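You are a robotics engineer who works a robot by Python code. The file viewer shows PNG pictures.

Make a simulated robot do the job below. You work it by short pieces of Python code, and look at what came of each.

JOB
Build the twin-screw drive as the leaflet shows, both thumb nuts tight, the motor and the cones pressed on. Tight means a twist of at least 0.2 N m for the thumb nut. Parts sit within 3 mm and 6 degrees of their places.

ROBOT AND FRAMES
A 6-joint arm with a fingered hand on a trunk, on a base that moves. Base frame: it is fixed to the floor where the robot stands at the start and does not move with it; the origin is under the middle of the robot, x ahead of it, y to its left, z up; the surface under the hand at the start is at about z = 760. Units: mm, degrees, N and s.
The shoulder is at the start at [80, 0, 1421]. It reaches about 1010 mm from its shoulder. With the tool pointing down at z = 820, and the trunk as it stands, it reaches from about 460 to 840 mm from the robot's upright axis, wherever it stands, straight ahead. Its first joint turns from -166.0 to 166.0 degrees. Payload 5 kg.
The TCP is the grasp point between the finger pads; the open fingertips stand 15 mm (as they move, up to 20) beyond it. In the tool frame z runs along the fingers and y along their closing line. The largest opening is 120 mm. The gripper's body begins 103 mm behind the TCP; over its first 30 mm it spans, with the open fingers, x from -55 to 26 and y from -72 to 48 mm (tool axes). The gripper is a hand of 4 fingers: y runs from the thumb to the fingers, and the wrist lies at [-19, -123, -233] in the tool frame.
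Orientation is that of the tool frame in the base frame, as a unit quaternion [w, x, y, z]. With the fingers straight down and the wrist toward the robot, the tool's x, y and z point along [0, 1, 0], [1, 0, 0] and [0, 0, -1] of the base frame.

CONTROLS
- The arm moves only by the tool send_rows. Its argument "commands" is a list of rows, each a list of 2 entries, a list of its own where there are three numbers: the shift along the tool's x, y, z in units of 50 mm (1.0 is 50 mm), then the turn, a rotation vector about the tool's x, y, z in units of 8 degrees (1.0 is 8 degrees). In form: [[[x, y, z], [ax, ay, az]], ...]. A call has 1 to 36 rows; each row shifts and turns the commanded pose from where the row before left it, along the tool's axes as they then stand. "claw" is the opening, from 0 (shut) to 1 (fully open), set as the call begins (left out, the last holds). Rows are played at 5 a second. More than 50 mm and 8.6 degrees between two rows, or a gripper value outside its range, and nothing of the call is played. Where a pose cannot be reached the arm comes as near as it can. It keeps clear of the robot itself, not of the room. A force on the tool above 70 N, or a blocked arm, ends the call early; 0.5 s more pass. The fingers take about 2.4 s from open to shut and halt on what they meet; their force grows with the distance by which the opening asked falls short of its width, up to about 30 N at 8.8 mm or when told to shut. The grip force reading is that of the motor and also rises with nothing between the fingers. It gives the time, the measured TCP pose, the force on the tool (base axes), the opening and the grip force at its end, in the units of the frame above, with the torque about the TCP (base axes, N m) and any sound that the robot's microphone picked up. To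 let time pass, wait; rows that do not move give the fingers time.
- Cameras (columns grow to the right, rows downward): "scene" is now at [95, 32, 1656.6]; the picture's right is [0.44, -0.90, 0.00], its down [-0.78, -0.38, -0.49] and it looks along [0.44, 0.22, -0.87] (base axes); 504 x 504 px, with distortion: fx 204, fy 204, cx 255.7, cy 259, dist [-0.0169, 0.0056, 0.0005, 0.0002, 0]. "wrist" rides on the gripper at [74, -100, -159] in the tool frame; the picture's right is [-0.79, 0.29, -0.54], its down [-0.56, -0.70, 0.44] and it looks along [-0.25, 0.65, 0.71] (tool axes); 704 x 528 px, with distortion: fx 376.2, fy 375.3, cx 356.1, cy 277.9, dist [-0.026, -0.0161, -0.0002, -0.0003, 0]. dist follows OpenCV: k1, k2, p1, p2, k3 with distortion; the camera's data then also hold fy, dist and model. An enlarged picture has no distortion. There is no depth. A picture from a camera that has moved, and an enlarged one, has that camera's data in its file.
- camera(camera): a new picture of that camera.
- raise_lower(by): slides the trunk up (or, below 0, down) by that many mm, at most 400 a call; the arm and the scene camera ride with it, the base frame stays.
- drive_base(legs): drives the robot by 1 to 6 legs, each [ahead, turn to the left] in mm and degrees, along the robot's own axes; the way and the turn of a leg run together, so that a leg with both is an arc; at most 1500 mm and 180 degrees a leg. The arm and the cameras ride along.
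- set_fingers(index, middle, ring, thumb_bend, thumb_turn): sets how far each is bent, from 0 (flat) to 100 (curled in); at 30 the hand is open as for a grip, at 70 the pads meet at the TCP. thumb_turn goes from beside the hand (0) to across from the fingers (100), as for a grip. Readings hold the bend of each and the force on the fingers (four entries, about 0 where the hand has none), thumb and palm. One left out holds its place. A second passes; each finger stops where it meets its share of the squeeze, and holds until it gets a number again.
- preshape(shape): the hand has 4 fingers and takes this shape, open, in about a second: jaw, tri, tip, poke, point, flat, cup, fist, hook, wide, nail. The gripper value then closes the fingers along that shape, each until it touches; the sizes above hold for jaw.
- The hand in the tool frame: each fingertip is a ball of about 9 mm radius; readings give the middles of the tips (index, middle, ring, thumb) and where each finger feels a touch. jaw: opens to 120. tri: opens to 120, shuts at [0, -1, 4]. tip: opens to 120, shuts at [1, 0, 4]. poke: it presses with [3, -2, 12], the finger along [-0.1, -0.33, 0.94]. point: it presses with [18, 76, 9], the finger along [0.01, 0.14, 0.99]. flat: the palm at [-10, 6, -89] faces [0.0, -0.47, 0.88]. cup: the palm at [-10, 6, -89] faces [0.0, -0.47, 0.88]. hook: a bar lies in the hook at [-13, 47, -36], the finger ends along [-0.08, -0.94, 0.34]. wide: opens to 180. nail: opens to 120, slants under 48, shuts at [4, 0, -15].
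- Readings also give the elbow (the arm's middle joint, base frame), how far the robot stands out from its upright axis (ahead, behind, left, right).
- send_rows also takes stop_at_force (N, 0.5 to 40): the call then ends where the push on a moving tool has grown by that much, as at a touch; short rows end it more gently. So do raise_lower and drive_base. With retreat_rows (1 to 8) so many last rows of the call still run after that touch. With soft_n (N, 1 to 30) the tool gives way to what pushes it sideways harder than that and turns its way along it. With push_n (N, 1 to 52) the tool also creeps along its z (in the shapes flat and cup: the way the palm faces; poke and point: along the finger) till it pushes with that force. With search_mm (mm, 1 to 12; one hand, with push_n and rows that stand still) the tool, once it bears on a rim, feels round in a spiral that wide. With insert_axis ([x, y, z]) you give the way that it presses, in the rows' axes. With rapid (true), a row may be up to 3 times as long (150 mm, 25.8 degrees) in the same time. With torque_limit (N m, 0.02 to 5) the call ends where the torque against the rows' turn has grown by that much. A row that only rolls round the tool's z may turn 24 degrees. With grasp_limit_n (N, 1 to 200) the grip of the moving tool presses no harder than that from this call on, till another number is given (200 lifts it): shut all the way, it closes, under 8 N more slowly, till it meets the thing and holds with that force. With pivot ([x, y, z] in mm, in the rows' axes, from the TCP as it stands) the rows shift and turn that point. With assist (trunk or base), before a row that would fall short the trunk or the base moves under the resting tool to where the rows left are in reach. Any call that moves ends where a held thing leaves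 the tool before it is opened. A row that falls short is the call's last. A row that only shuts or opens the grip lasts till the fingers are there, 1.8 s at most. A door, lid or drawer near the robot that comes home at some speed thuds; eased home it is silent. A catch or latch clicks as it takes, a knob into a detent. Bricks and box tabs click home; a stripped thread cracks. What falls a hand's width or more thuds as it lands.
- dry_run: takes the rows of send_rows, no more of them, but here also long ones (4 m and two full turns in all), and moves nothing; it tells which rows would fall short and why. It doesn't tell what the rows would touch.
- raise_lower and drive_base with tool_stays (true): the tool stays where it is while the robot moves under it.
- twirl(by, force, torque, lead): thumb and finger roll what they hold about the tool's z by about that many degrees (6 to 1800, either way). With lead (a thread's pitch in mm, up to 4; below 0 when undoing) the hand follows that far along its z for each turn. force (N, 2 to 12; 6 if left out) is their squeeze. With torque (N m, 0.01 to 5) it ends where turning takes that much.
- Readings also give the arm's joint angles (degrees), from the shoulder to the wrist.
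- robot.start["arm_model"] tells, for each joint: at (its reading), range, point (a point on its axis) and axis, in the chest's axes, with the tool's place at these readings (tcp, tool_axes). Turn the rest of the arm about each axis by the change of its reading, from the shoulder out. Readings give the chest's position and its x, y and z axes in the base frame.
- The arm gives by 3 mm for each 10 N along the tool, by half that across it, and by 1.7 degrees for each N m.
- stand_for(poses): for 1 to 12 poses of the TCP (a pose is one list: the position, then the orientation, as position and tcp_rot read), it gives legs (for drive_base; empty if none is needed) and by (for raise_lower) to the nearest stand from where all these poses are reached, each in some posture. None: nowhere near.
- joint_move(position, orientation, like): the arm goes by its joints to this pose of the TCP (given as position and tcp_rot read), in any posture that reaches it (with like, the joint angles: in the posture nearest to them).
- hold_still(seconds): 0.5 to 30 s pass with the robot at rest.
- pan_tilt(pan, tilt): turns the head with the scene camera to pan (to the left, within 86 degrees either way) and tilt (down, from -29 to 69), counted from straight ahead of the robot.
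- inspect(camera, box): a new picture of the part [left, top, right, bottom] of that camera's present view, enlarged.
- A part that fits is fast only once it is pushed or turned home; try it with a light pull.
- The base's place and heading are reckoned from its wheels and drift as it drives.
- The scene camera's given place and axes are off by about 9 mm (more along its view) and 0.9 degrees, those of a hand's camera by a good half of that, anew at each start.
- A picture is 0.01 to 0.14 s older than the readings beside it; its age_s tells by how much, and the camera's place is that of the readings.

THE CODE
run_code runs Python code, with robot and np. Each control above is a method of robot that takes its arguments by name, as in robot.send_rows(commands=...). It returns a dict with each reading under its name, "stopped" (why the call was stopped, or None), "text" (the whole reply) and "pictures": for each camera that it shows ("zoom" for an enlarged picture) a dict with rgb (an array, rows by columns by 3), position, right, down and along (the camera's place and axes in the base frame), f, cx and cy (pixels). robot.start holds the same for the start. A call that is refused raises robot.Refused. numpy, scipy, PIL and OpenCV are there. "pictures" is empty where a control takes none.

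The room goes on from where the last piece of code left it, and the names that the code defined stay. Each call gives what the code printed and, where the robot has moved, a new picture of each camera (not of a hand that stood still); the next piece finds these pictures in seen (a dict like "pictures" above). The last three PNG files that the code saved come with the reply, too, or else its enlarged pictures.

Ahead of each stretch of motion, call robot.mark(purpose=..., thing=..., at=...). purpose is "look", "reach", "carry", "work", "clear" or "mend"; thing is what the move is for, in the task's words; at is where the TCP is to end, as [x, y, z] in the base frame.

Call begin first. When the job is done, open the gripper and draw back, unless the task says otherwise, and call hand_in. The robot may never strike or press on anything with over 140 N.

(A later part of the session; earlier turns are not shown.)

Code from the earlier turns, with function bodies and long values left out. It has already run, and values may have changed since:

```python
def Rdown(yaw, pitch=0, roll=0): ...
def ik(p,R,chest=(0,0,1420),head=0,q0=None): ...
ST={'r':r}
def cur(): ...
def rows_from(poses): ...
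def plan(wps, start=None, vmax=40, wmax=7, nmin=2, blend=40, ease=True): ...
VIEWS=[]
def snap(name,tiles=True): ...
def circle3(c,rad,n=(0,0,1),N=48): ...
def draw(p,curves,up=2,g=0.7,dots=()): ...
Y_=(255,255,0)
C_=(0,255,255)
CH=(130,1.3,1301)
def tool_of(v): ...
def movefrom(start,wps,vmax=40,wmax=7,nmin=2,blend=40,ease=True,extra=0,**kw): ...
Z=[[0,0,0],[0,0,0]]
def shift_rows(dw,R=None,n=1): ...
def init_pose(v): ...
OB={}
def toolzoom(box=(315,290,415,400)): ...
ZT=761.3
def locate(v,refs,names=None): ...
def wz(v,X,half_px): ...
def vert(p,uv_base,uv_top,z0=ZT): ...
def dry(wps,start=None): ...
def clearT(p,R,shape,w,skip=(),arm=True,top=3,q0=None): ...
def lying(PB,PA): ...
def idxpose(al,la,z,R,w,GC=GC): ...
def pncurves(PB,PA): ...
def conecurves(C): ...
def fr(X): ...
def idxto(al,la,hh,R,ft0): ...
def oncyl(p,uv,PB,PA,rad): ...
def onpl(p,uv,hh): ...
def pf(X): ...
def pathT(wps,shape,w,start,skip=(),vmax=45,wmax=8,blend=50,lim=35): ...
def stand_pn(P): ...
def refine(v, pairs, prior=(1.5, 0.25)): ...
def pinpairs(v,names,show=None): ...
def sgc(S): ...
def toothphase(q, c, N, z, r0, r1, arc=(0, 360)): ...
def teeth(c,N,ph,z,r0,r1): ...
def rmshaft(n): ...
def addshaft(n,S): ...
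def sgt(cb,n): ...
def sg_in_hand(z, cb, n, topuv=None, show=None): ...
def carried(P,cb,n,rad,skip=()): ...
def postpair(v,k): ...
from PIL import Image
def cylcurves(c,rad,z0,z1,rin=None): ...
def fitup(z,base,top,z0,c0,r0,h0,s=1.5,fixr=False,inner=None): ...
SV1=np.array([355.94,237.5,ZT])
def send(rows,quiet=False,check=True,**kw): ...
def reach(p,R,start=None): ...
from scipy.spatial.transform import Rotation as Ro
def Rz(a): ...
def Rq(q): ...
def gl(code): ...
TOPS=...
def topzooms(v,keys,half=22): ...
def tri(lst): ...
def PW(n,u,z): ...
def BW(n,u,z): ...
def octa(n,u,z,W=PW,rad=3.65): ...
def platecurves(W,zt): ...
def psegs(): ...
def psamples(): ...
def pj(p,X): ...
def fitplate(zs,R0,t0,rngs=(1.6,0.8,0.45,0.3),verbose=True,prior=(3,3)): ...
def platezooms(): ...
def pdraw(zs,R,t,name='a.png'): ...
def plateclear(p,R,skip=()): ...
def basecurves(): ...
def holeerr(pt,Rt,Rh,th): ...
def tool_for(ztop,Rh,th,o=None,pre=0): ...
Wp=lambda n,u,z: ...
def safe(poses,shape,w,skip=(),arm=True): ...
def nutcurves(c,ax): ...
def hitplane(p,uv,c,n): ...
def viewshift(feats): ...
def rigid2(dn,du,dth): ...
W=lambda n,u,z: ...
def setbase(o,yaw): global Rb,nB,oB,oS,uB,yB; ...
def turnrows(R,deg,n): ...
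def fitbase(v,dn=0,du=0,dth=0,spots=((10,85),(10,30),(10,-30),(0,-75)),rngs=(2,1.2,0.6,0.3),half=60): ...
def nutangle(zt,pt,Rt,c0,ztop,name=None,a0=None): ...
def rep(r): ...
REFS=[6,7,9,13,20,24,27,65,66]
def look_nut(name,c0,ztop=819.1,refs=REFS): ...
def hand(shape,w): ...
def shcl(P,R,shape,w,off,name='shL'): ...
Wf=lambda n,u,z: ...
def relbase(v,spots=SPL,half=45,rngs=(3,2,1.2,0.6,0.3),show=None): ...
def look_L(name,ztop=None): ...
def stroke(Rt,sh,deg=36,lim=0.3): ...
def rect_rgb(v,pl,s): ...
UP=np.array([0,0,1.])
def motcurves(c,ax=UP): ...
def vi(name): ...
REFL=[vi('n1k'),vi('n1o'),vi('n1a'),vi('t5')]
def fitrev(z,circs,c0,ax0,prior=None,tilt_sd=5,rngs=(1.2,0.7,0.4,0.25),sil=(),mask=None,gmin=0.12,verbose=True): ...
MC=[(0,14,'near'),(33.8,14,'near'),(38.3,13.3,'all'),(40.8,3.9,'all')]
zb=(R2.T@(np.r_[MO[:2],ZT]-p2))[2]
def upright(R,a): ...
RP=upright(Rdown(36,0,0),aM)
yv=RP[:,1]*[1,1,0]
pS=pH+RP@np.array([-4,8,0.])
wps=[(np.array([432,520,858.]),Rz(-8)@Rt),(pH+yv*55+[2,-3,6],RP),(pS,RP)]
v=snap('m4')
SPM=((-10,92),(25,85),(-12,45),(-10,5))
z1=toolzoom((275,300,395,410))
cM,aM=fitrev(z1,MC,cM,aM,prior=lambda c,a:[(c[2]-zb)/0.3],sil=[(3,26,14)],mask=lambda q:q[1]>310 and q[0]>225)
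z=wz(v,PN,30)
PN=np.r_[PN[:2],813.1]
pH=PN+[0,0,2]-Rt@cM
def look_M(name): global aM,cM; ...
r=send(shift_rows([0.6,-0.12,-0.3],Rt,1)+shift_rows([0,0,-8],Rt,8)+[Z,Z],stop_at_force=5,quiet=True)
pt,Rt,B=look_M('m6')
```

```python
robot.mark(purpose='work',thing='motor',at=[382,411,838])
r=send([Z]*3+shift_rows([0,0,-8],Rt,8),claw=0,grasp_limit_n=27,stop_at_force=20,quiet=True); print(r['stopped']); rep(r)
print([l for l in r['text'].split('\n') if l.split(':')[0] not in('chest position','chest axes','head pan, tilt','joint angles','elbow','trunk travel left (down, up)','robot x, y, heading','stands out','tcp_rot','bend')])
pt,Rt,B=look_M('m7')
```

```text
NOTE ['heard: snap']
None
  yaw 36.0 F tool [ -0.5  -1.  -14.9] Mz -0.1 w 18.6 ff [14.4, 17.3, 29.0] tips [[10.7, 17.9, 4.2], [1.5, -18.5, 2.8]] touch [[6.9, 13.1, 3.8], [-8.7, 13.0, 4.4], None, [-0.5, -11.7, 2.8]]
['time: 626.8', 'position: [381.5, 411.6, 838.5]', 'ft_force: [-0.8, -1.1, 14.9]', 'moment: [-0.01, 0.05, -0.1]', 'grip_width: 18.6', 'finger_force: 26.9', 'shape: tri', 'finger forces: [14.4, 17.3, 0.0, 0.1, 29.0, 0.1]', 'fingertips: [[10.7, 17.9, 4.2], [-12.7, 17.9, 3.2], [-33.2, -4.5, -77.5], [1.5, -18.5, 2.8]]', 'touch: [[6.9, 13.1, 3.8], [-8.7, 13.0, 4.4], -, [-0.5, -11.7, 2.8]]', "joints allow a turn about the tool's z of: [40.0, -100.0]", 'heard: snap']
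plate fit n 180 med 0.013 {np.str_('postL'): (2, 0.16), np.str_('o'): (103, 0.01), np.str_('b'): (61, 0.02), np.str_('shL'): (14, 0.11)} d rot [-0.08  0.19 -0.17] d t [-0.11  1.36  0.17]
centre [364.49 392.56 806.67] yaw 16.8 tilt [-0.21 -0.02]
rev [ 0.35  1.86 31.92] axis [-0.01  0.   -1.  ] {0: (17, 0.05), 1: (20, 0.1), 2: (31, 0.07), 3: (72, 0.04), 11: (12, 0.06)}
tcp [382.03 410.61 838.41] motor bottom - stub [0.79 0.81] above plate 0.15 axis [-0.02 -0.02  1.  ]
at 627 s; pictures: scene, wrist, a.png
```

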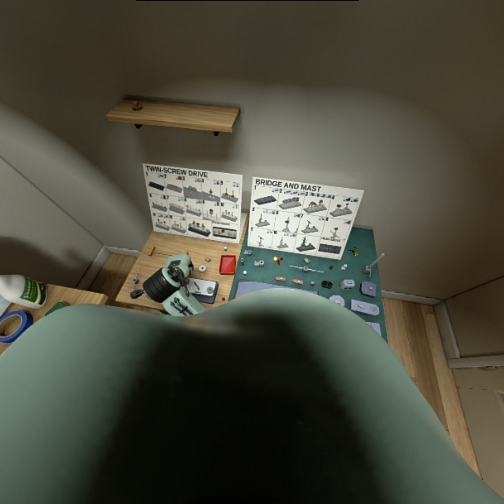

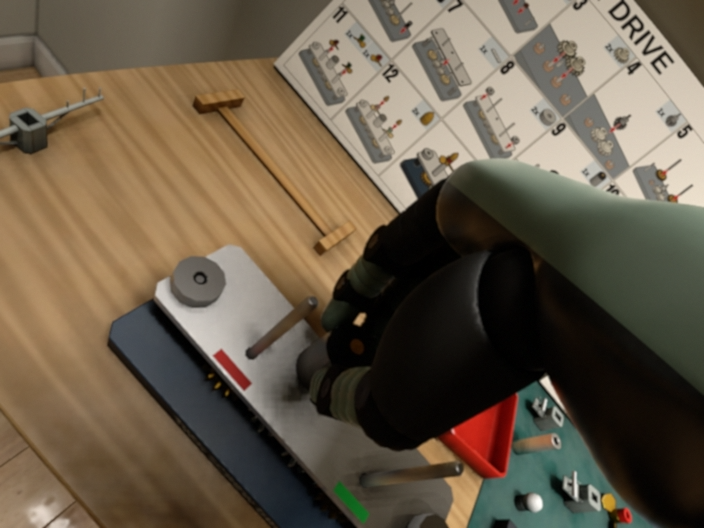

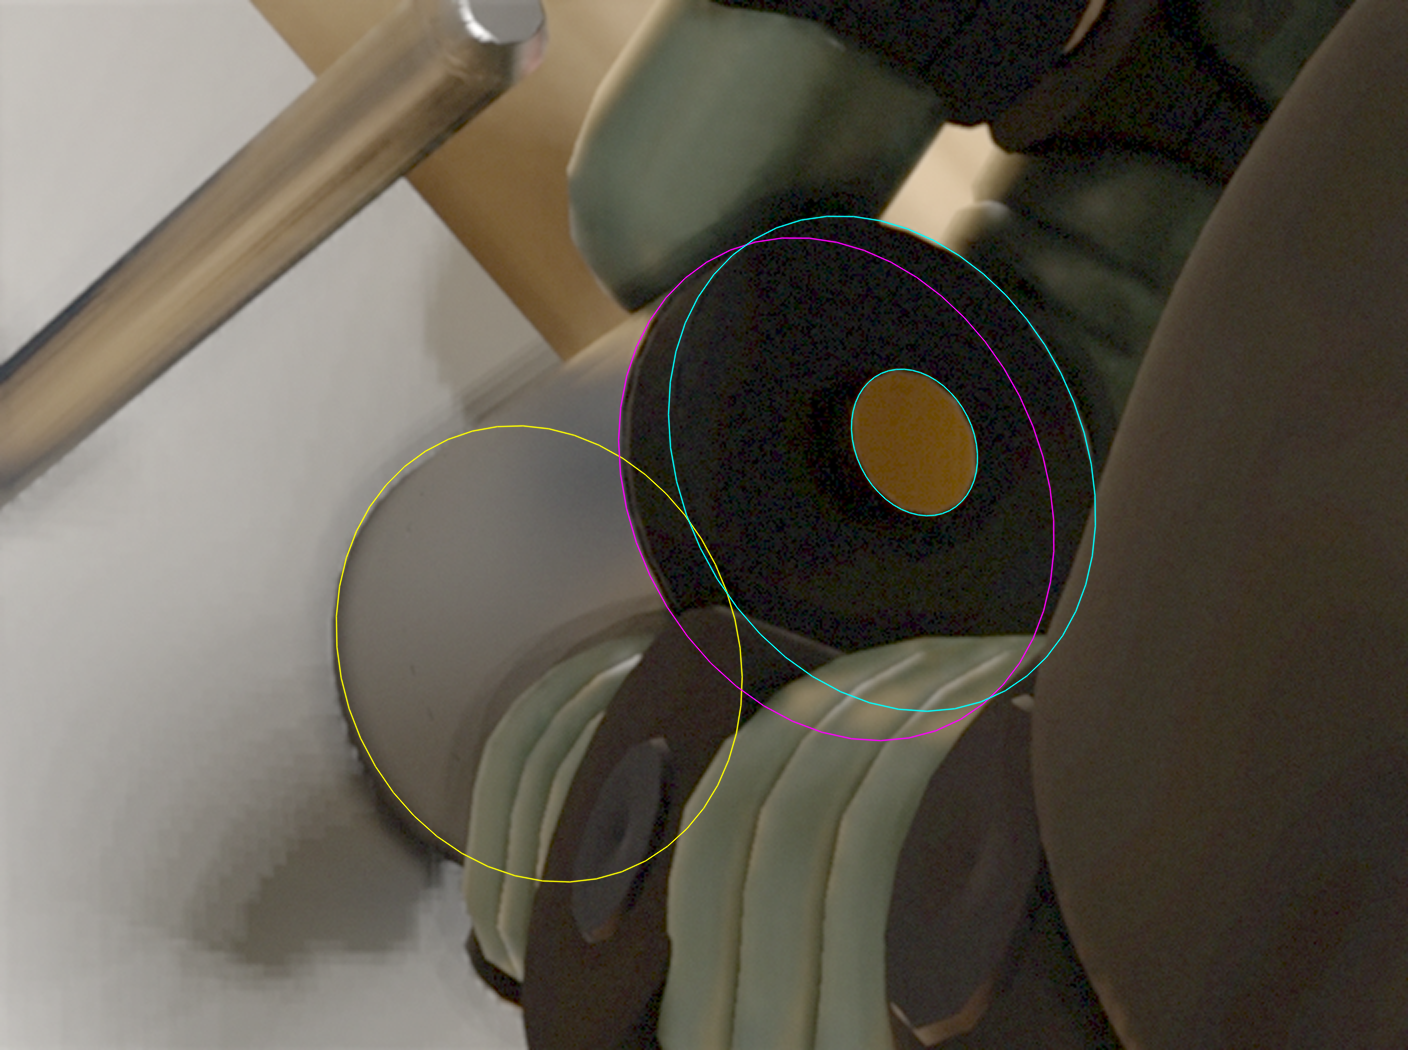

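```python
r=send(shift_rows([0,0,7.6],Rt,4)+[Z,Z],quiet=True); rep(r); print(r['mean force'],r['position'])
pt,Rt,B=look_M('m8')
```

```text
yaw 35.7 F tool [ 0.  -0.1 -1.1] Mz -0.04 w 18.5 ff [13.9, 16.4, 26.9] tips [[10.7, 17.9, 4.2], [1.5, -18.5, 2.8]] touch [[7.7, 13.0, 4.5], [-8.8, 11.9, 4.0], None, [-0.3, -12.3, 2.7]]
[-0.11, 0.0, 1.13] [381.7, 412.1, 838.6]
plate fit n 177 med 0.014 {np.str_('postL'): (2, 0.06), np.str_('o'): (101, 0.01), np.str_('b'): (59, 0.02), np.str_('shL'): (15, 0.09)} d rot [-0.2   0.04 -0.23] d t [-0.19  1.04 -0.1 ]
centre [364.41 392.24 806.4 ] yaw 16.74 tilt [-0.09 -0.18]
rev [ 0.25  1.95 32.5 ] axis [-0.01 -0.   -1.  ] {0: (18, 0.06), 1: (21, 0.09), 2: (32, 0.06), 3: (70, 0.04), 11: (11, 0.12)}
tcp [382.08 410.59 839.01] motor bottom - stub [0.79 0.57] above plate 0.15 axis [-0.02 -0.01  1.  ]
at 628 s; pictures: scene, wrist, a.png
```

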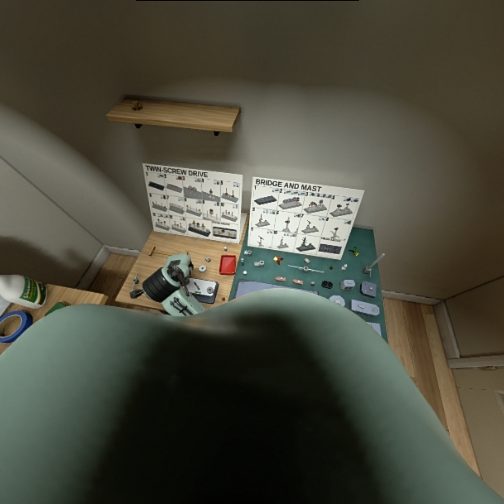

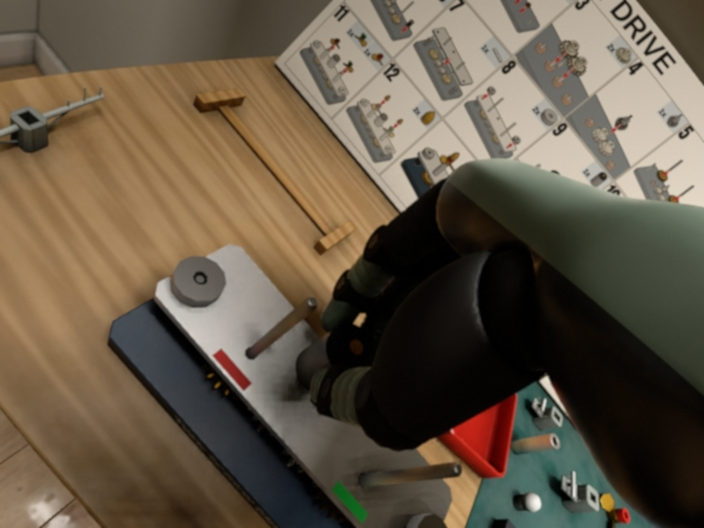

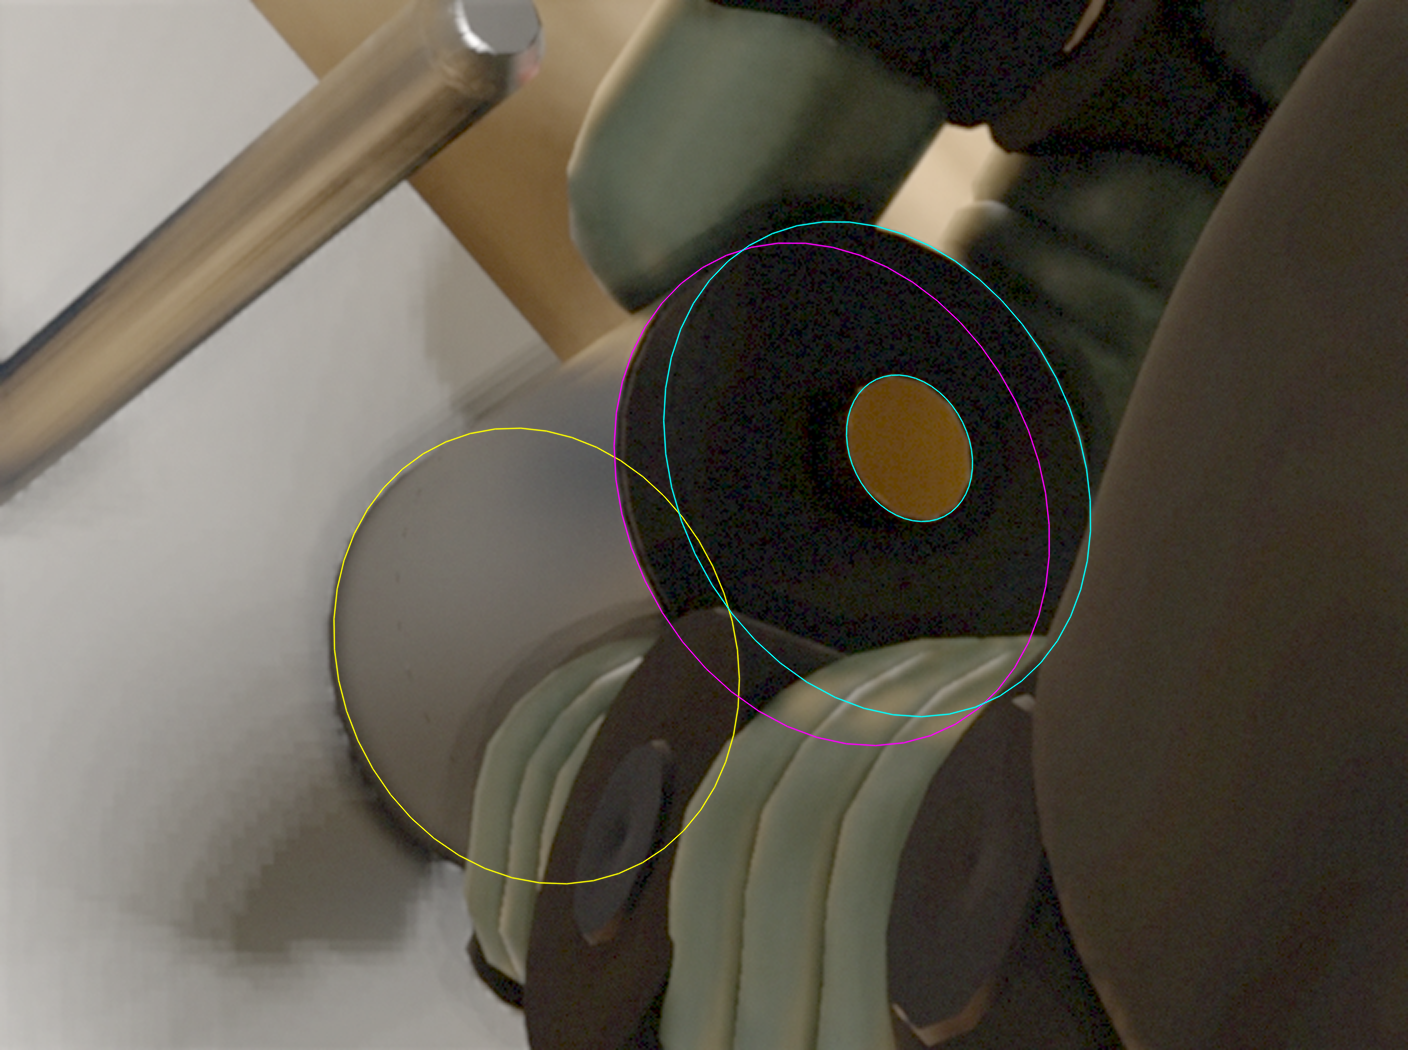

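```python
r=send(shift_rows([0,0,2.0],Rt,2)+[Z,Z],quiet=True); rep(r); print(r['mean force'],r['position'])
pt,Rt,B=look_M('m9')
```

```text
yaw 35.7 F tool [ 0.4 -0.4  4.7] Mz -0.03 w 18.5 ff [12.9, 16.0, 25.7] tips [[10.7, 17.9, 4.2], [-0.2, -19.1, 1.9]] touch [[7.0, 13.2, 5.4], [-8.7, 13.8, 3.3], None, [-0.4, -11.6, 3.4]]
[-0.44, 0.11, -4.68] [381.7, 412.3, 838.9]
plate fit n 179 med 0.014 {np.str_('postL'): (4, 0.1), np.str_('o'): (102, 0.01), np.str_('b'): (60, 0.02), np.str_('shL'): (13, 0.09)} d rot [-0.16  0.03 -0.21] d t [-0.18  1.01 -0.04]
centre [364.42 392.21 806.46] yaw 16.76 tilt [-0.08 -0.15]
rev [ 0.36  1.95 32.71] axis [-0.02 -0.01 -1.  ] {0: (15, 0.08), 1: (20, 0.1), 2: (31, 0.08), 3: (72, 0.04), 11: (9, 0.03)}
tcp [382.05 410.82 839.26] motor bottom - stub [0.68 0.83] above plate 0.19 axis [-0.02 -0.02  1.  ]
at 629 s; pictures: scene, wrist, a.png
```

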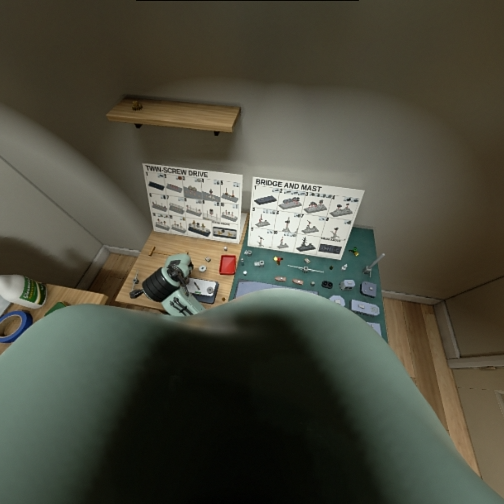

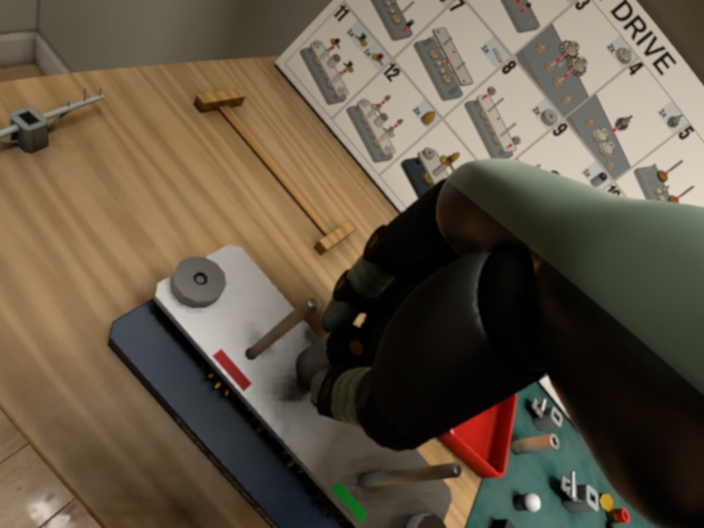

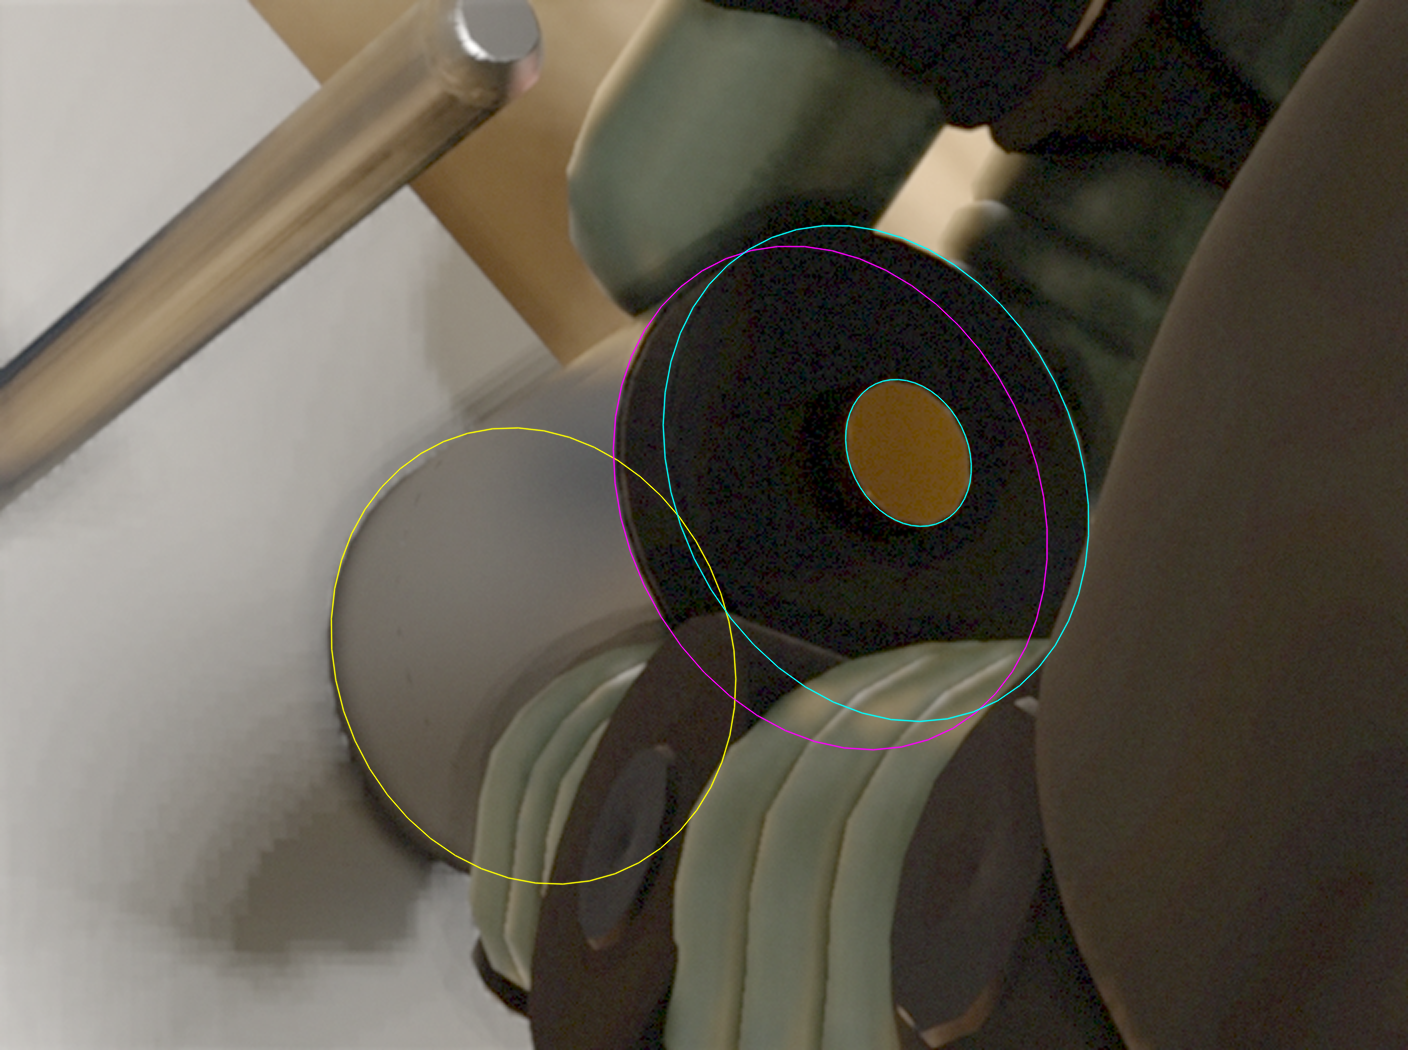

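```python
OB['motor']=('c',PN[:2]+[0.4,0.5],14.2,847.3,806); OB.pop('pns',None)
offS=np.array([0.2,2.0,4.0])
def test(P,off,shape,w,skip,yaws,rolls=(0,),pitches=(0,)):
    for y in yaws:
        for ro in rolls:
            for pi in pitches:
                R=Rdown(y,pi,ro); p=np.array(P,float)-R@off; c,info=clearT(p,R,shape,w,skip=skip,top=2); print('  ',y,pi,ro,c,info,reach(p,R)[:60])
print('sleeve1'); test(np.r_[SV1[:2],ZT+33],offS,'tri',22,('sleeve1',),(-10,0,10,20,30,45))
print('sleeve2'); test([569.5,261.7,ZT+33],offS,'tri',22,('sleeve2',),(0,15,30,45,60))
for k in ('shL','shR'):
    print(k); test(np.r_[TOPS[k][:2],806.4+33],offS,'tri',20,(k,),(-10,10,20,35,50,70,90))
    print(k,'top'); test(np.r_[TOPS[k][:2],879+33],offS,'tri',20,(k,),(0,20,35,50))
```

```text
sleeve1
   -10 0 0 [('cone1', 9.3, 0), ('bplate', 14.9, 30)] q=[ -85.  -17.  136.  -41. -115.   75.] err=3 every row is in reach
   0 0 0 [('cone1', 9.8, 0), ('bplate', 16.5, 30)] q=[ -84.  -20.  138.  -39. -109.   68.] err=0 every row is in reach
   10 0 0 [('cone1', 11.1, 0), ('bplate', 18.6, 30)] q=[ -82.  -23.  140.  -36. -102.   60.] err=0 every row is in reach
   20 0 0 [('cone1', 13.3, 0), ('top', 20.3, 5)] q=[-79. -26. 142. -31. -94.  50.] err=0 every row is in reach
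   30 0 0 [('cone1', 12.1, 30), ('top', 17.3, 6)] q=[-73. -29. 143. -24. -86.  39.] err=0 every row is in reach
   45 0 0 [('cone1', 9.8, 30), ('top', 15.2, 6)] q=[-62. -31. 144. -10. -78.  16.] err=0 every row is in reach
sleeve2
   0 0 0 [('tray', 12.2, 15), ('plat2', 14.7, 0)] q=[-46.  -2. 123. -26. -92.  38.] err=0 every row is in reach
   15 0 0 [('dome1', 13.7, 15), ('tower2', 14.2, 31)] q=[-41.  -4. 125. -15. -86.  22.] err=0 every row is in reach
   30 0 0 [('dome1', 11.1, 15), ('tray', 11.5, 0)] q=[-35.  -5. 125.  -3. -84.   4.] err=0 every row is in reach
   45 0 0 [('tray', 8.1, 0), ('dome1', 10.7, 15)] q=[-29.  -4. 124.  10. -85. -14.] err=0 every row is in reach
   60 0 0 [('tray', 5.9, 0), ('dome1', 12.7, 15)] q=[-24.  -1. 121.  21. -89. -30.] err=0 every row is in reach
shL
   -10 0 0 [('motor', -7.0, 32), ('top', 22.1, 0)] q=[ -88.   10.  113.  -44. -115.   74.] err=23 would fall short: row 1 (row 1: joint 5 at its end (1 is at 
   10 0 0 [('motor', -4.7, 32), ('top', 22.1, 0)] q=[ -87.    8.  118.  -39. -112.   57.] err=0 every row is in reach
   20 0 0 [('motor', -1.6, 32), ('top', 22.1, 0)] q=[ -85.    6.  122.  -35. -107.   49.] err=0 every row is in reach
   35 0 0 [('motor', 3.3, 30), ('nutL', 18.7, 0)] q=[ -82.    3.  125.  -26. -100.   35.] err=0 every row is in reach
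   50 0 0 [('motor', 8.4, 30), ('nutL', 16.0, 0)] q=[-77.   1. 128. -16. -95.  21.] err=0 every row is in reach
   70 0 0 [('nutL', 14.4, 0), ('motor', 15.4, 15)] q=[-69.   0. 128.   0. -92.  -1.] err=0 every row is in reach
   90 0 0 [('motor', 7.2, 16), ('nutL', 15.2, 0)] q=[-62.   3. 126.  16. -94. -21.] err=0 every row is in reach
shL top
   0 0 0 [('motor', 55.4, 30), ('shR', 73.0, 30)] q=[ -89.   11.  124.  -46. -115.   58.] err=34 would fall short: row 1 (row 1: joint 5 at its end (1 is at 
   20 0 0 [('motor', 55.7, 30), ('shR', 78.6, 30)] q=[ -85.   11.  128.  -38. -115.   41.] err=6 would fall short: row 1 (row 1: joint 5 at its end (1 is at 
   35 0 0 [('motor', 56.4, 30), ('shR', 81.4, 15)] q=[ -82.   10.  132.  -28. -112.   29.] err=0 every row is in reach
   50 0 0 [('motor', 57.5, 30), ('shR', 76.3, 15)] q=[ -77.    8.  134.  -17. -108.   17.] err=0 every row is in reach
shR
   -10 0 0 [('nutR', 17.1, 30), ('top', 22.1, 0)] q=[ -83.   -1.  127.  -43. -115.   69.] err=20 would fall short: row 1 (row 1: joint 5 at its end (1 is at 
   10 0 0 [('nutR', 21.6, 30), ('top', 22.1, 0)] q=[ -81.   -3.  132.  -37. -111.   52.] err=0 every row is in reach
   20 0 0 [('top', 22.1, 0), ('nutR', 24.3, 30)] q=[ -79.   -5.  134.  -32. -105.   43.] err=0 every row is in reach
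   35 0 0 [('motor', 19.6, 5), ('top', 22.1, 0)] q=[-73.  -8. 137. -22. -98.  29.] err=0 every row is in reach
   50 0 0 [('motor', 16.2, 5), ('top', 22.1, 0)] q=[-67. -10. 138. -10. -93.  13.] err=0 every row is in reach
   70 0 0 [('motor', 16.1, 5), ('nutR', 17.6, 15)] q=[-57.  -9. 138.   8. -93. -10.] err=0 every row is in reach
   90 0 0 [('nutR', 14.4, 15), ('motor', 17.8, 36)] q=[-50.  -5. 134.  23. -98. -31.] err=0 every row is in reach
shR top
   0 0 0 [('motor', 66.8, 0), ('shL', 82.2, 15)] q=[ -83.    1.  138.  -45. -115.   53.] err=33 would fall short: row 1 (row 1: joint 5 at its end (1 is at 
   20 0 0 [('motor', 63.8, 0), ('shL', 76.7, 0)] q=[ -79.    1.  142.  -35. -115.   35.] err=7 would fall short: row 1 (row 1: joint 5 at its end (1 is at 
   35 0 0 [('motor', 62.5, 0), ('shL', 72.7, 0)] q=[ -73.    0.  144.  -24. -112.   23.] err=0 every row is in reach
   50 0 0 [('motor', 62.0, 0), ('shL', 69.7, 0)] q=[ -67.   -1.  146.  -10. -109.   10.] err=0 every row is in reach
at 629 s; pictures: scene, wrist
```

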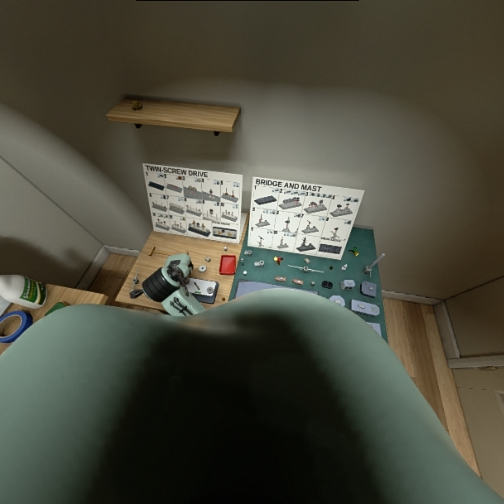

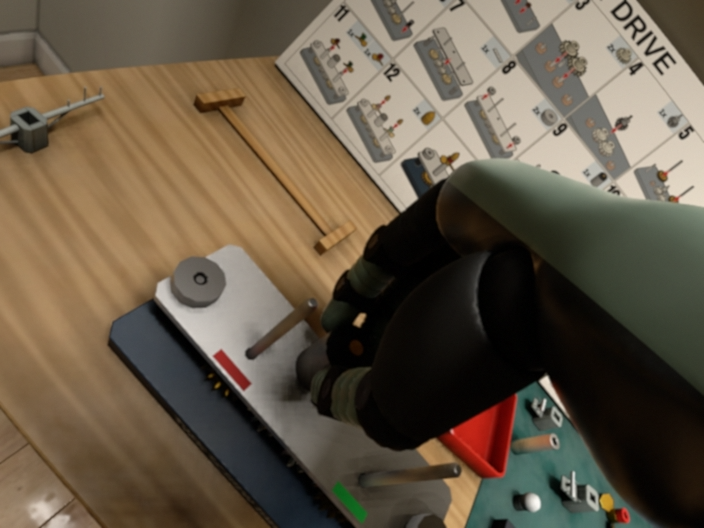

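```python
def reachfull(p,R,n=1):
    p0,R0=cur()
    rows=rows_from(plan([(p,R)],(p0,R0),45,8,2,10,False)) if n>1 else [[list(map(float,R0.T@(p-p0)/50)),list(map(float,np.degrees(Ro.from_matrix(R0.T@R).as_rotvec())/8))]]
    return robot.dry_run(commands=rows)['text']
for y in (0,10,20,30):
    R=Rdown(y); p=np.r_[SV1[:2],ZT+33]-R@offS
    q,e,pts=ik(p,R,CH,q0=np.array(ST['r']['joint angles'])); print(y,q.round(0),'elbow',pts[3].round(0),'|',reachfull(p,R,2))
for p,y in (([392,303,821.],38),([392,303,821.],45),([392,303,821.],55),([392,303,821.],65)):
    R=Rdown(y); p=np.array(p); q,e,pts=ik(p,R,CH,q0=np.array(ST['r']['joint angles'])); print(y,q.round(0),'elbow',pts[3].round(0),'|',reachfull(p,R,2))
print([ (w['name'],w['r']['position'],w['r']['joint angles'],w['r']['elbow']) for w in VIEWS if w['name'] in('s1_hover','s1_grip','s1_hover2','s1_grip2','s2_hover','n2_hover','n2_low')])
```

```text
0 [ -84.  -20.    0.  138.  -39. -109.   68.] elbow [200. -98. 904.] | every row is in reach
fingertips at the last pose, as now bent (base frame): [[373.0, 248.0, 794.0], [373.0, 225.0, 795.0], [350.0, 204.0, 877.0], [336.0, 237.0, 796.0]]
10 [ -82.  -23.    0.  140.  -36. -102.   60.] elbow [ 194. -121.  911.] | every row is in reach
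fingertips at the last pose, as now bent (base frame): [[371.0, 251.0, 794.0], [375.0, 228.0, 795.0], [356.0, 203.0, 877.0], [336.0, 234.0, 796.0]]
20 [-79. -26.   0. 142. -31. -94.  50.] elbow [ 181. -140.  918.] | every row is in reach
fingertips at the last pose, as now bent (base frame): [[368.0, 253.0, 794.0], [376.0, 232.0, 795.0], [362.0, 204.0, 877.0], [337.0, 230.0, 796.0]]
30 [-73. -29.   0. 143. -24. -86.  39.] elbow [ 163. -153.  925.] | every row is in reach
fingertips at the last pose, as now bent (base frame): [[365.0, 255.0, 794.0], [377.0, 235.0, 795.0], [368.0, 205.0, 877.0], [339.0, 227.0, 796.0]]
38 [-65. -16.   0. 139. -16. -90.  22.] elbow [180. -65. 899.] | every row is in reach
fingertips at the last pose, as now bent (base frame): [[400.0, 323.0, 817.0], [414.0, 305.0, 818.0], [409.0, 274.0, 900.0], [378.0, 291.0, 819.0]]
45 [-62. -16.   0. 140. -10. -88.  14.] elbow [174. -66. 899.] | every row is in reach
fingertips at the last pose, as now bent (base frame): [[397.0, 324.0, 817.0], [414.0, 307.0, 818.0], [413.0, 276.0, 900.0], [379.0, 290.0, 819.0]]
55 [-56. -16.   0. 140.  -1. -86.   1.] elbow [167. -62. 899.] | every row is in reach
fingertips at the last pose, as now bent (base frame): [[394.0, 324.0, 817.0], [413.0, 311.0, 818.0], [417.0, 280.0, 900.0], [382.0, 287.0, 819.0]]
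65 [-51. -15.   0. 139.   8. -87. -12.] elbow [166. -53. 898.] | every row is in reach
fingertips at the last pose, as now bent (base frame): [[390.0, 324.0, 817.0], [411.0, 314.0, 818.0], [421.0, 285.0, 900.0], [385.0, 286.0, 819.0]]
[('s1_hover', [466.3, 275.9, 814.2], [-40.9, -16.8, 0.0, 136.4, 11.6, -77.5, -44.3], [145.9, -51.4, 900.6]), ('s1_grip', [465.6, 278.5, 796.9], [-41.6, -17.8, 0.0, 134.1, 11.3, -74.1, -44.3], [145.3, -58.2, 900.7]), ('s1_hover2', [469.0, 276.8, 803.3], [-37.8, -15.0, 0.0, 134.0, 16.0, -80.6, -43.1], [156.6, -40.2, 897.7]), ('s1_grip2', [467.9, 273.9, 782.0], [-37.4, -16.2, 0.0, 131.3, 16.4, -76.9, -44.6], [146.7, -47.5, 900.1]), ('s2_hover', [694.8, 52.8, 810.2], [7.8, 7.9, 0.0, 111.7, 31.3, -92.9, -49.4], [303.8, -9.3, 901.8]), ('n2_hover', [332.4, 559.5, 799.1], [-86.3, 15.6, 0.0, 99.5, -29.0, -89.1, 45.3], [217.9, 148.0, 922.3]), ('n2_low', [334.4, 562.6, 776.9], [-83.5, 12.2, 0.0, 100.3, -22.0, -79.9, 33.4], [221.8, 123.6, 911.3])]
at 629 s; pictures: scene, wrist
```

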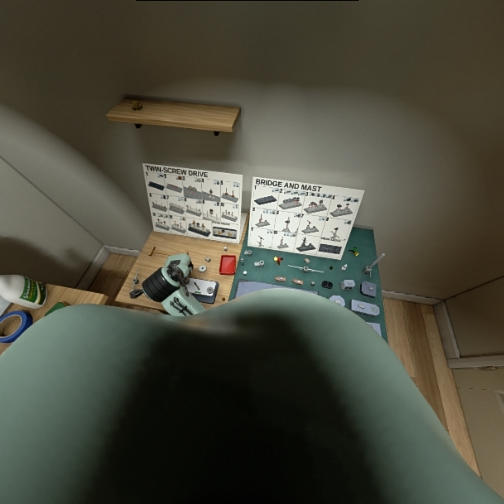

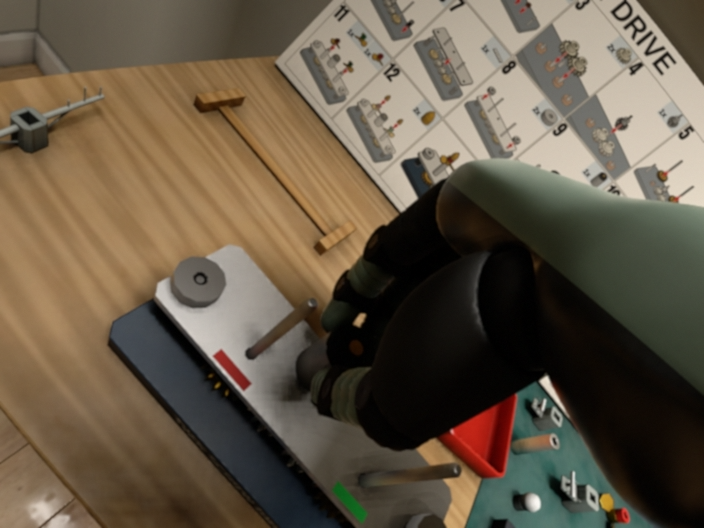

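```python
RS=Rdown(20,0,0); pS=np.r_[SV1[:2],ZT+33]-RS@offS; ph=pS+[0,0,26]
wps=[(pt+[2,1,27],Rt),(np.array([452,405,872.]),Rdown(32)),(np.array([455,315,862.]),Rdown(25)),(ph+[22,4,18],RS),(ph,RS)]
P=pathT(wps,'tri',38,(pt,Rt),vmax=40,lim=22,blend=35)
print(robot.dry_run(commands=rows_from(P))['text'].split('\n')[0])
```

```text
0 [382. 411. 839.] [('motor', 5.0, 30), ('top', 17.5, 15)] q=[-76.  -0. 128. -24. -96.  30.] err=0
1 [383. 411. 855.] [('motor', 5.6, 15), ('shL', 28.3, 15)] q=[-76.   1. 129. -24. -99.  29.] err=0
2 [404. 410. 868.] [('motor', 7.6, 15), ('shR', 26.5, 18)] q=[ -73.    3.  130.  -23. -101.   27.] err=0
9 [364. 238. 833.] [('sleeve1', 19.3, 15), ('nutR', 24.5, 0)] q=[-76. -23. 146. -30. -99.  44.] err=0
10 [354. 237. 824.] [('sleeve1', 18.2, 30), ('top', 22.8, 0)] q=[-79. -24. 146. -31. -98.  48.] err=0
rows 10 max dq 6.0
every row is in reach
at 629 s; pictures: scene, wrist
```

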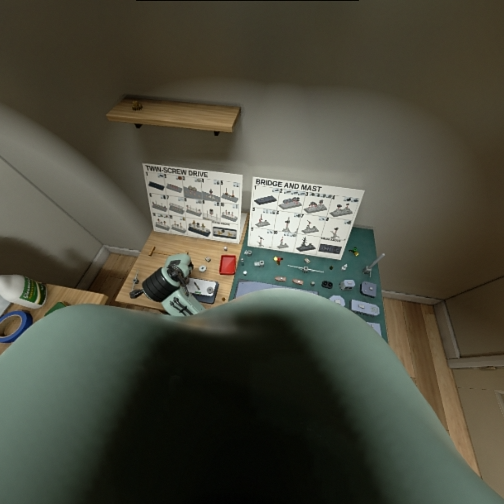

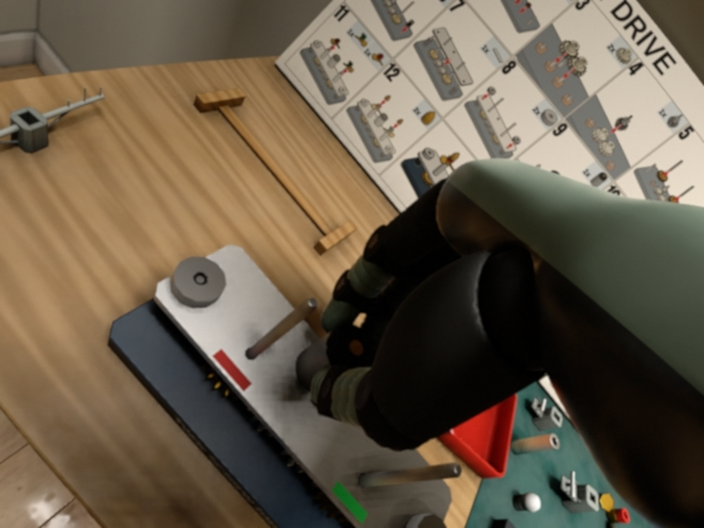

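```python
RS=Rdown(15,0,0); pS=np.r_[SV1[:2],ZT+33]-RS@offS; ph=pS+[0,0,24]
robot.mark(purpose='clear',thing='motor',at=[383,411,872])
r=send([Z,Z]+shift_rows([0,0,6],Rt,1)+shift_rows([1,0,27],Rt,2),claw=36/120,grasp_limit_n=6,quiet=True); rep(r)
v=snap('m10'); locate(v,REFS+REFL[:2]); pt,Rt=tool_of(v); print(pt)
z=wz(v,np.r_[PN[:2],828],60); c_,a_=fitrev(z,MC,np.r_[PN[:2],806.0],UP,prior=lambda c,a:[(c[2]-806.0)/0.3],sil=[(3,26,14)],mask=None)
Image.fromarray(draw(z,motcurves(c_,a_)+platecurves(BW,806),up=2,g=0.5)).save('a.png')
wps=[(np.array([452,405,876.]),Rdown(32)),(np.array([455,315,862.]),Rdown(22)),(ph+[22,4,18],RS),(ph,RS)]
P=pathT(wps,'tri',30,(pt,Rt),vmax=40,lim=18,blend=35)
if safe(P,'tri',30)[1]>9:
    robot.mark(purpose='reach',thing='sleeve',at=[float(x) for x in pS])
    r=movefrom((pt,Rt),wps,vmax=40,wmax=8,blend=35,claw=22/120,quiet=True); rep(r); print(r['elbow'],r['joint angles'])
    v=snap('v1'); locate(v,REFS); pt,Rt=tool_of(v); print(pt,ph)
    z=wz(v,np.r_[SV1[:2],785],50); Image.fromarray(draw(z,cylcurves(SV1,6.3,ZT,ZT+42.5,3.4),up=2,g=0.5)).save('b.png')
```

```text
yaw 36.0 F tool [ 0.2  0.6 -0.2] Mz 0.02 w 38.4 ff [0.1, 0.0, 0.0] tips [[11.0, 27.3, 4.0], [-0.2, -29.3, 2.9]] touch None
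reg n 413 inl 406 med 0.01 [-0.08 -1.04 -0.83  0.2   0.02  0.05]
[382.15 410.44 873.34]
rev [383.65 412.08 805.85] axis [-0. -0.  1.] {0: (40, 0.02), 1: (29, 0.04), 2: (20, 0.06), 3: (68, 0.05), 10: (8, 0.09), 11: (18, 0.02)}
0 [382. 410. 873.] [('motor', 15.3, 0), ('shL', 27.3, 15)] q=[ -76.    3.  131.  -25. -102.   28.] err=0
1 [397. 409. 874.] [('motor', 13.2, 15), ('shR', 29.9, 18)] q=[ -74.    3.  131.  -23. -102.   27.] err=0
2 [425. 407. 875.] [('motor', 17.8, 15), ('shR', 30.9, 19)] q=[ -69.    5.  129.  -21. -101.   25.] err=0
9 [363. 238. 830.] [('sleeve1', 15.3, 15), ('top', 26.9, 0)] q=[ -78.  -22.  145.  -33. -102.   50.] err=0
10 [354. 237. 822.] [('sleeve1', 14.1, 30), ('top', 25.1, 0)] q=[ -81.  -23.  144.  -34. -102.   53.] err=0
rows 10 max dq 7.0
  yaw 14.9 F tool [ 0.4  0.  -0.5] Mz 0.0 w 20.2 ff [0.0, 0.0, 0.0] tips [[11.1, 19.6, 4.8], [0.1, -20.7, 4.1]] touch None
[190.7, -116.2, 909.5] [-80.2, -22.4, 0.0, 144.0, -34.0, -102.1, 52.2]
reg n 50 inl 49 med 0.03 [-0.07 -0.22  0.66 -0.03 -0.07 -0.02]
[354.45 238.12 822.77] [354.06 236.79 822.3 ]
at 634 s; pictures: scene, wrist, a.png, b.png
```

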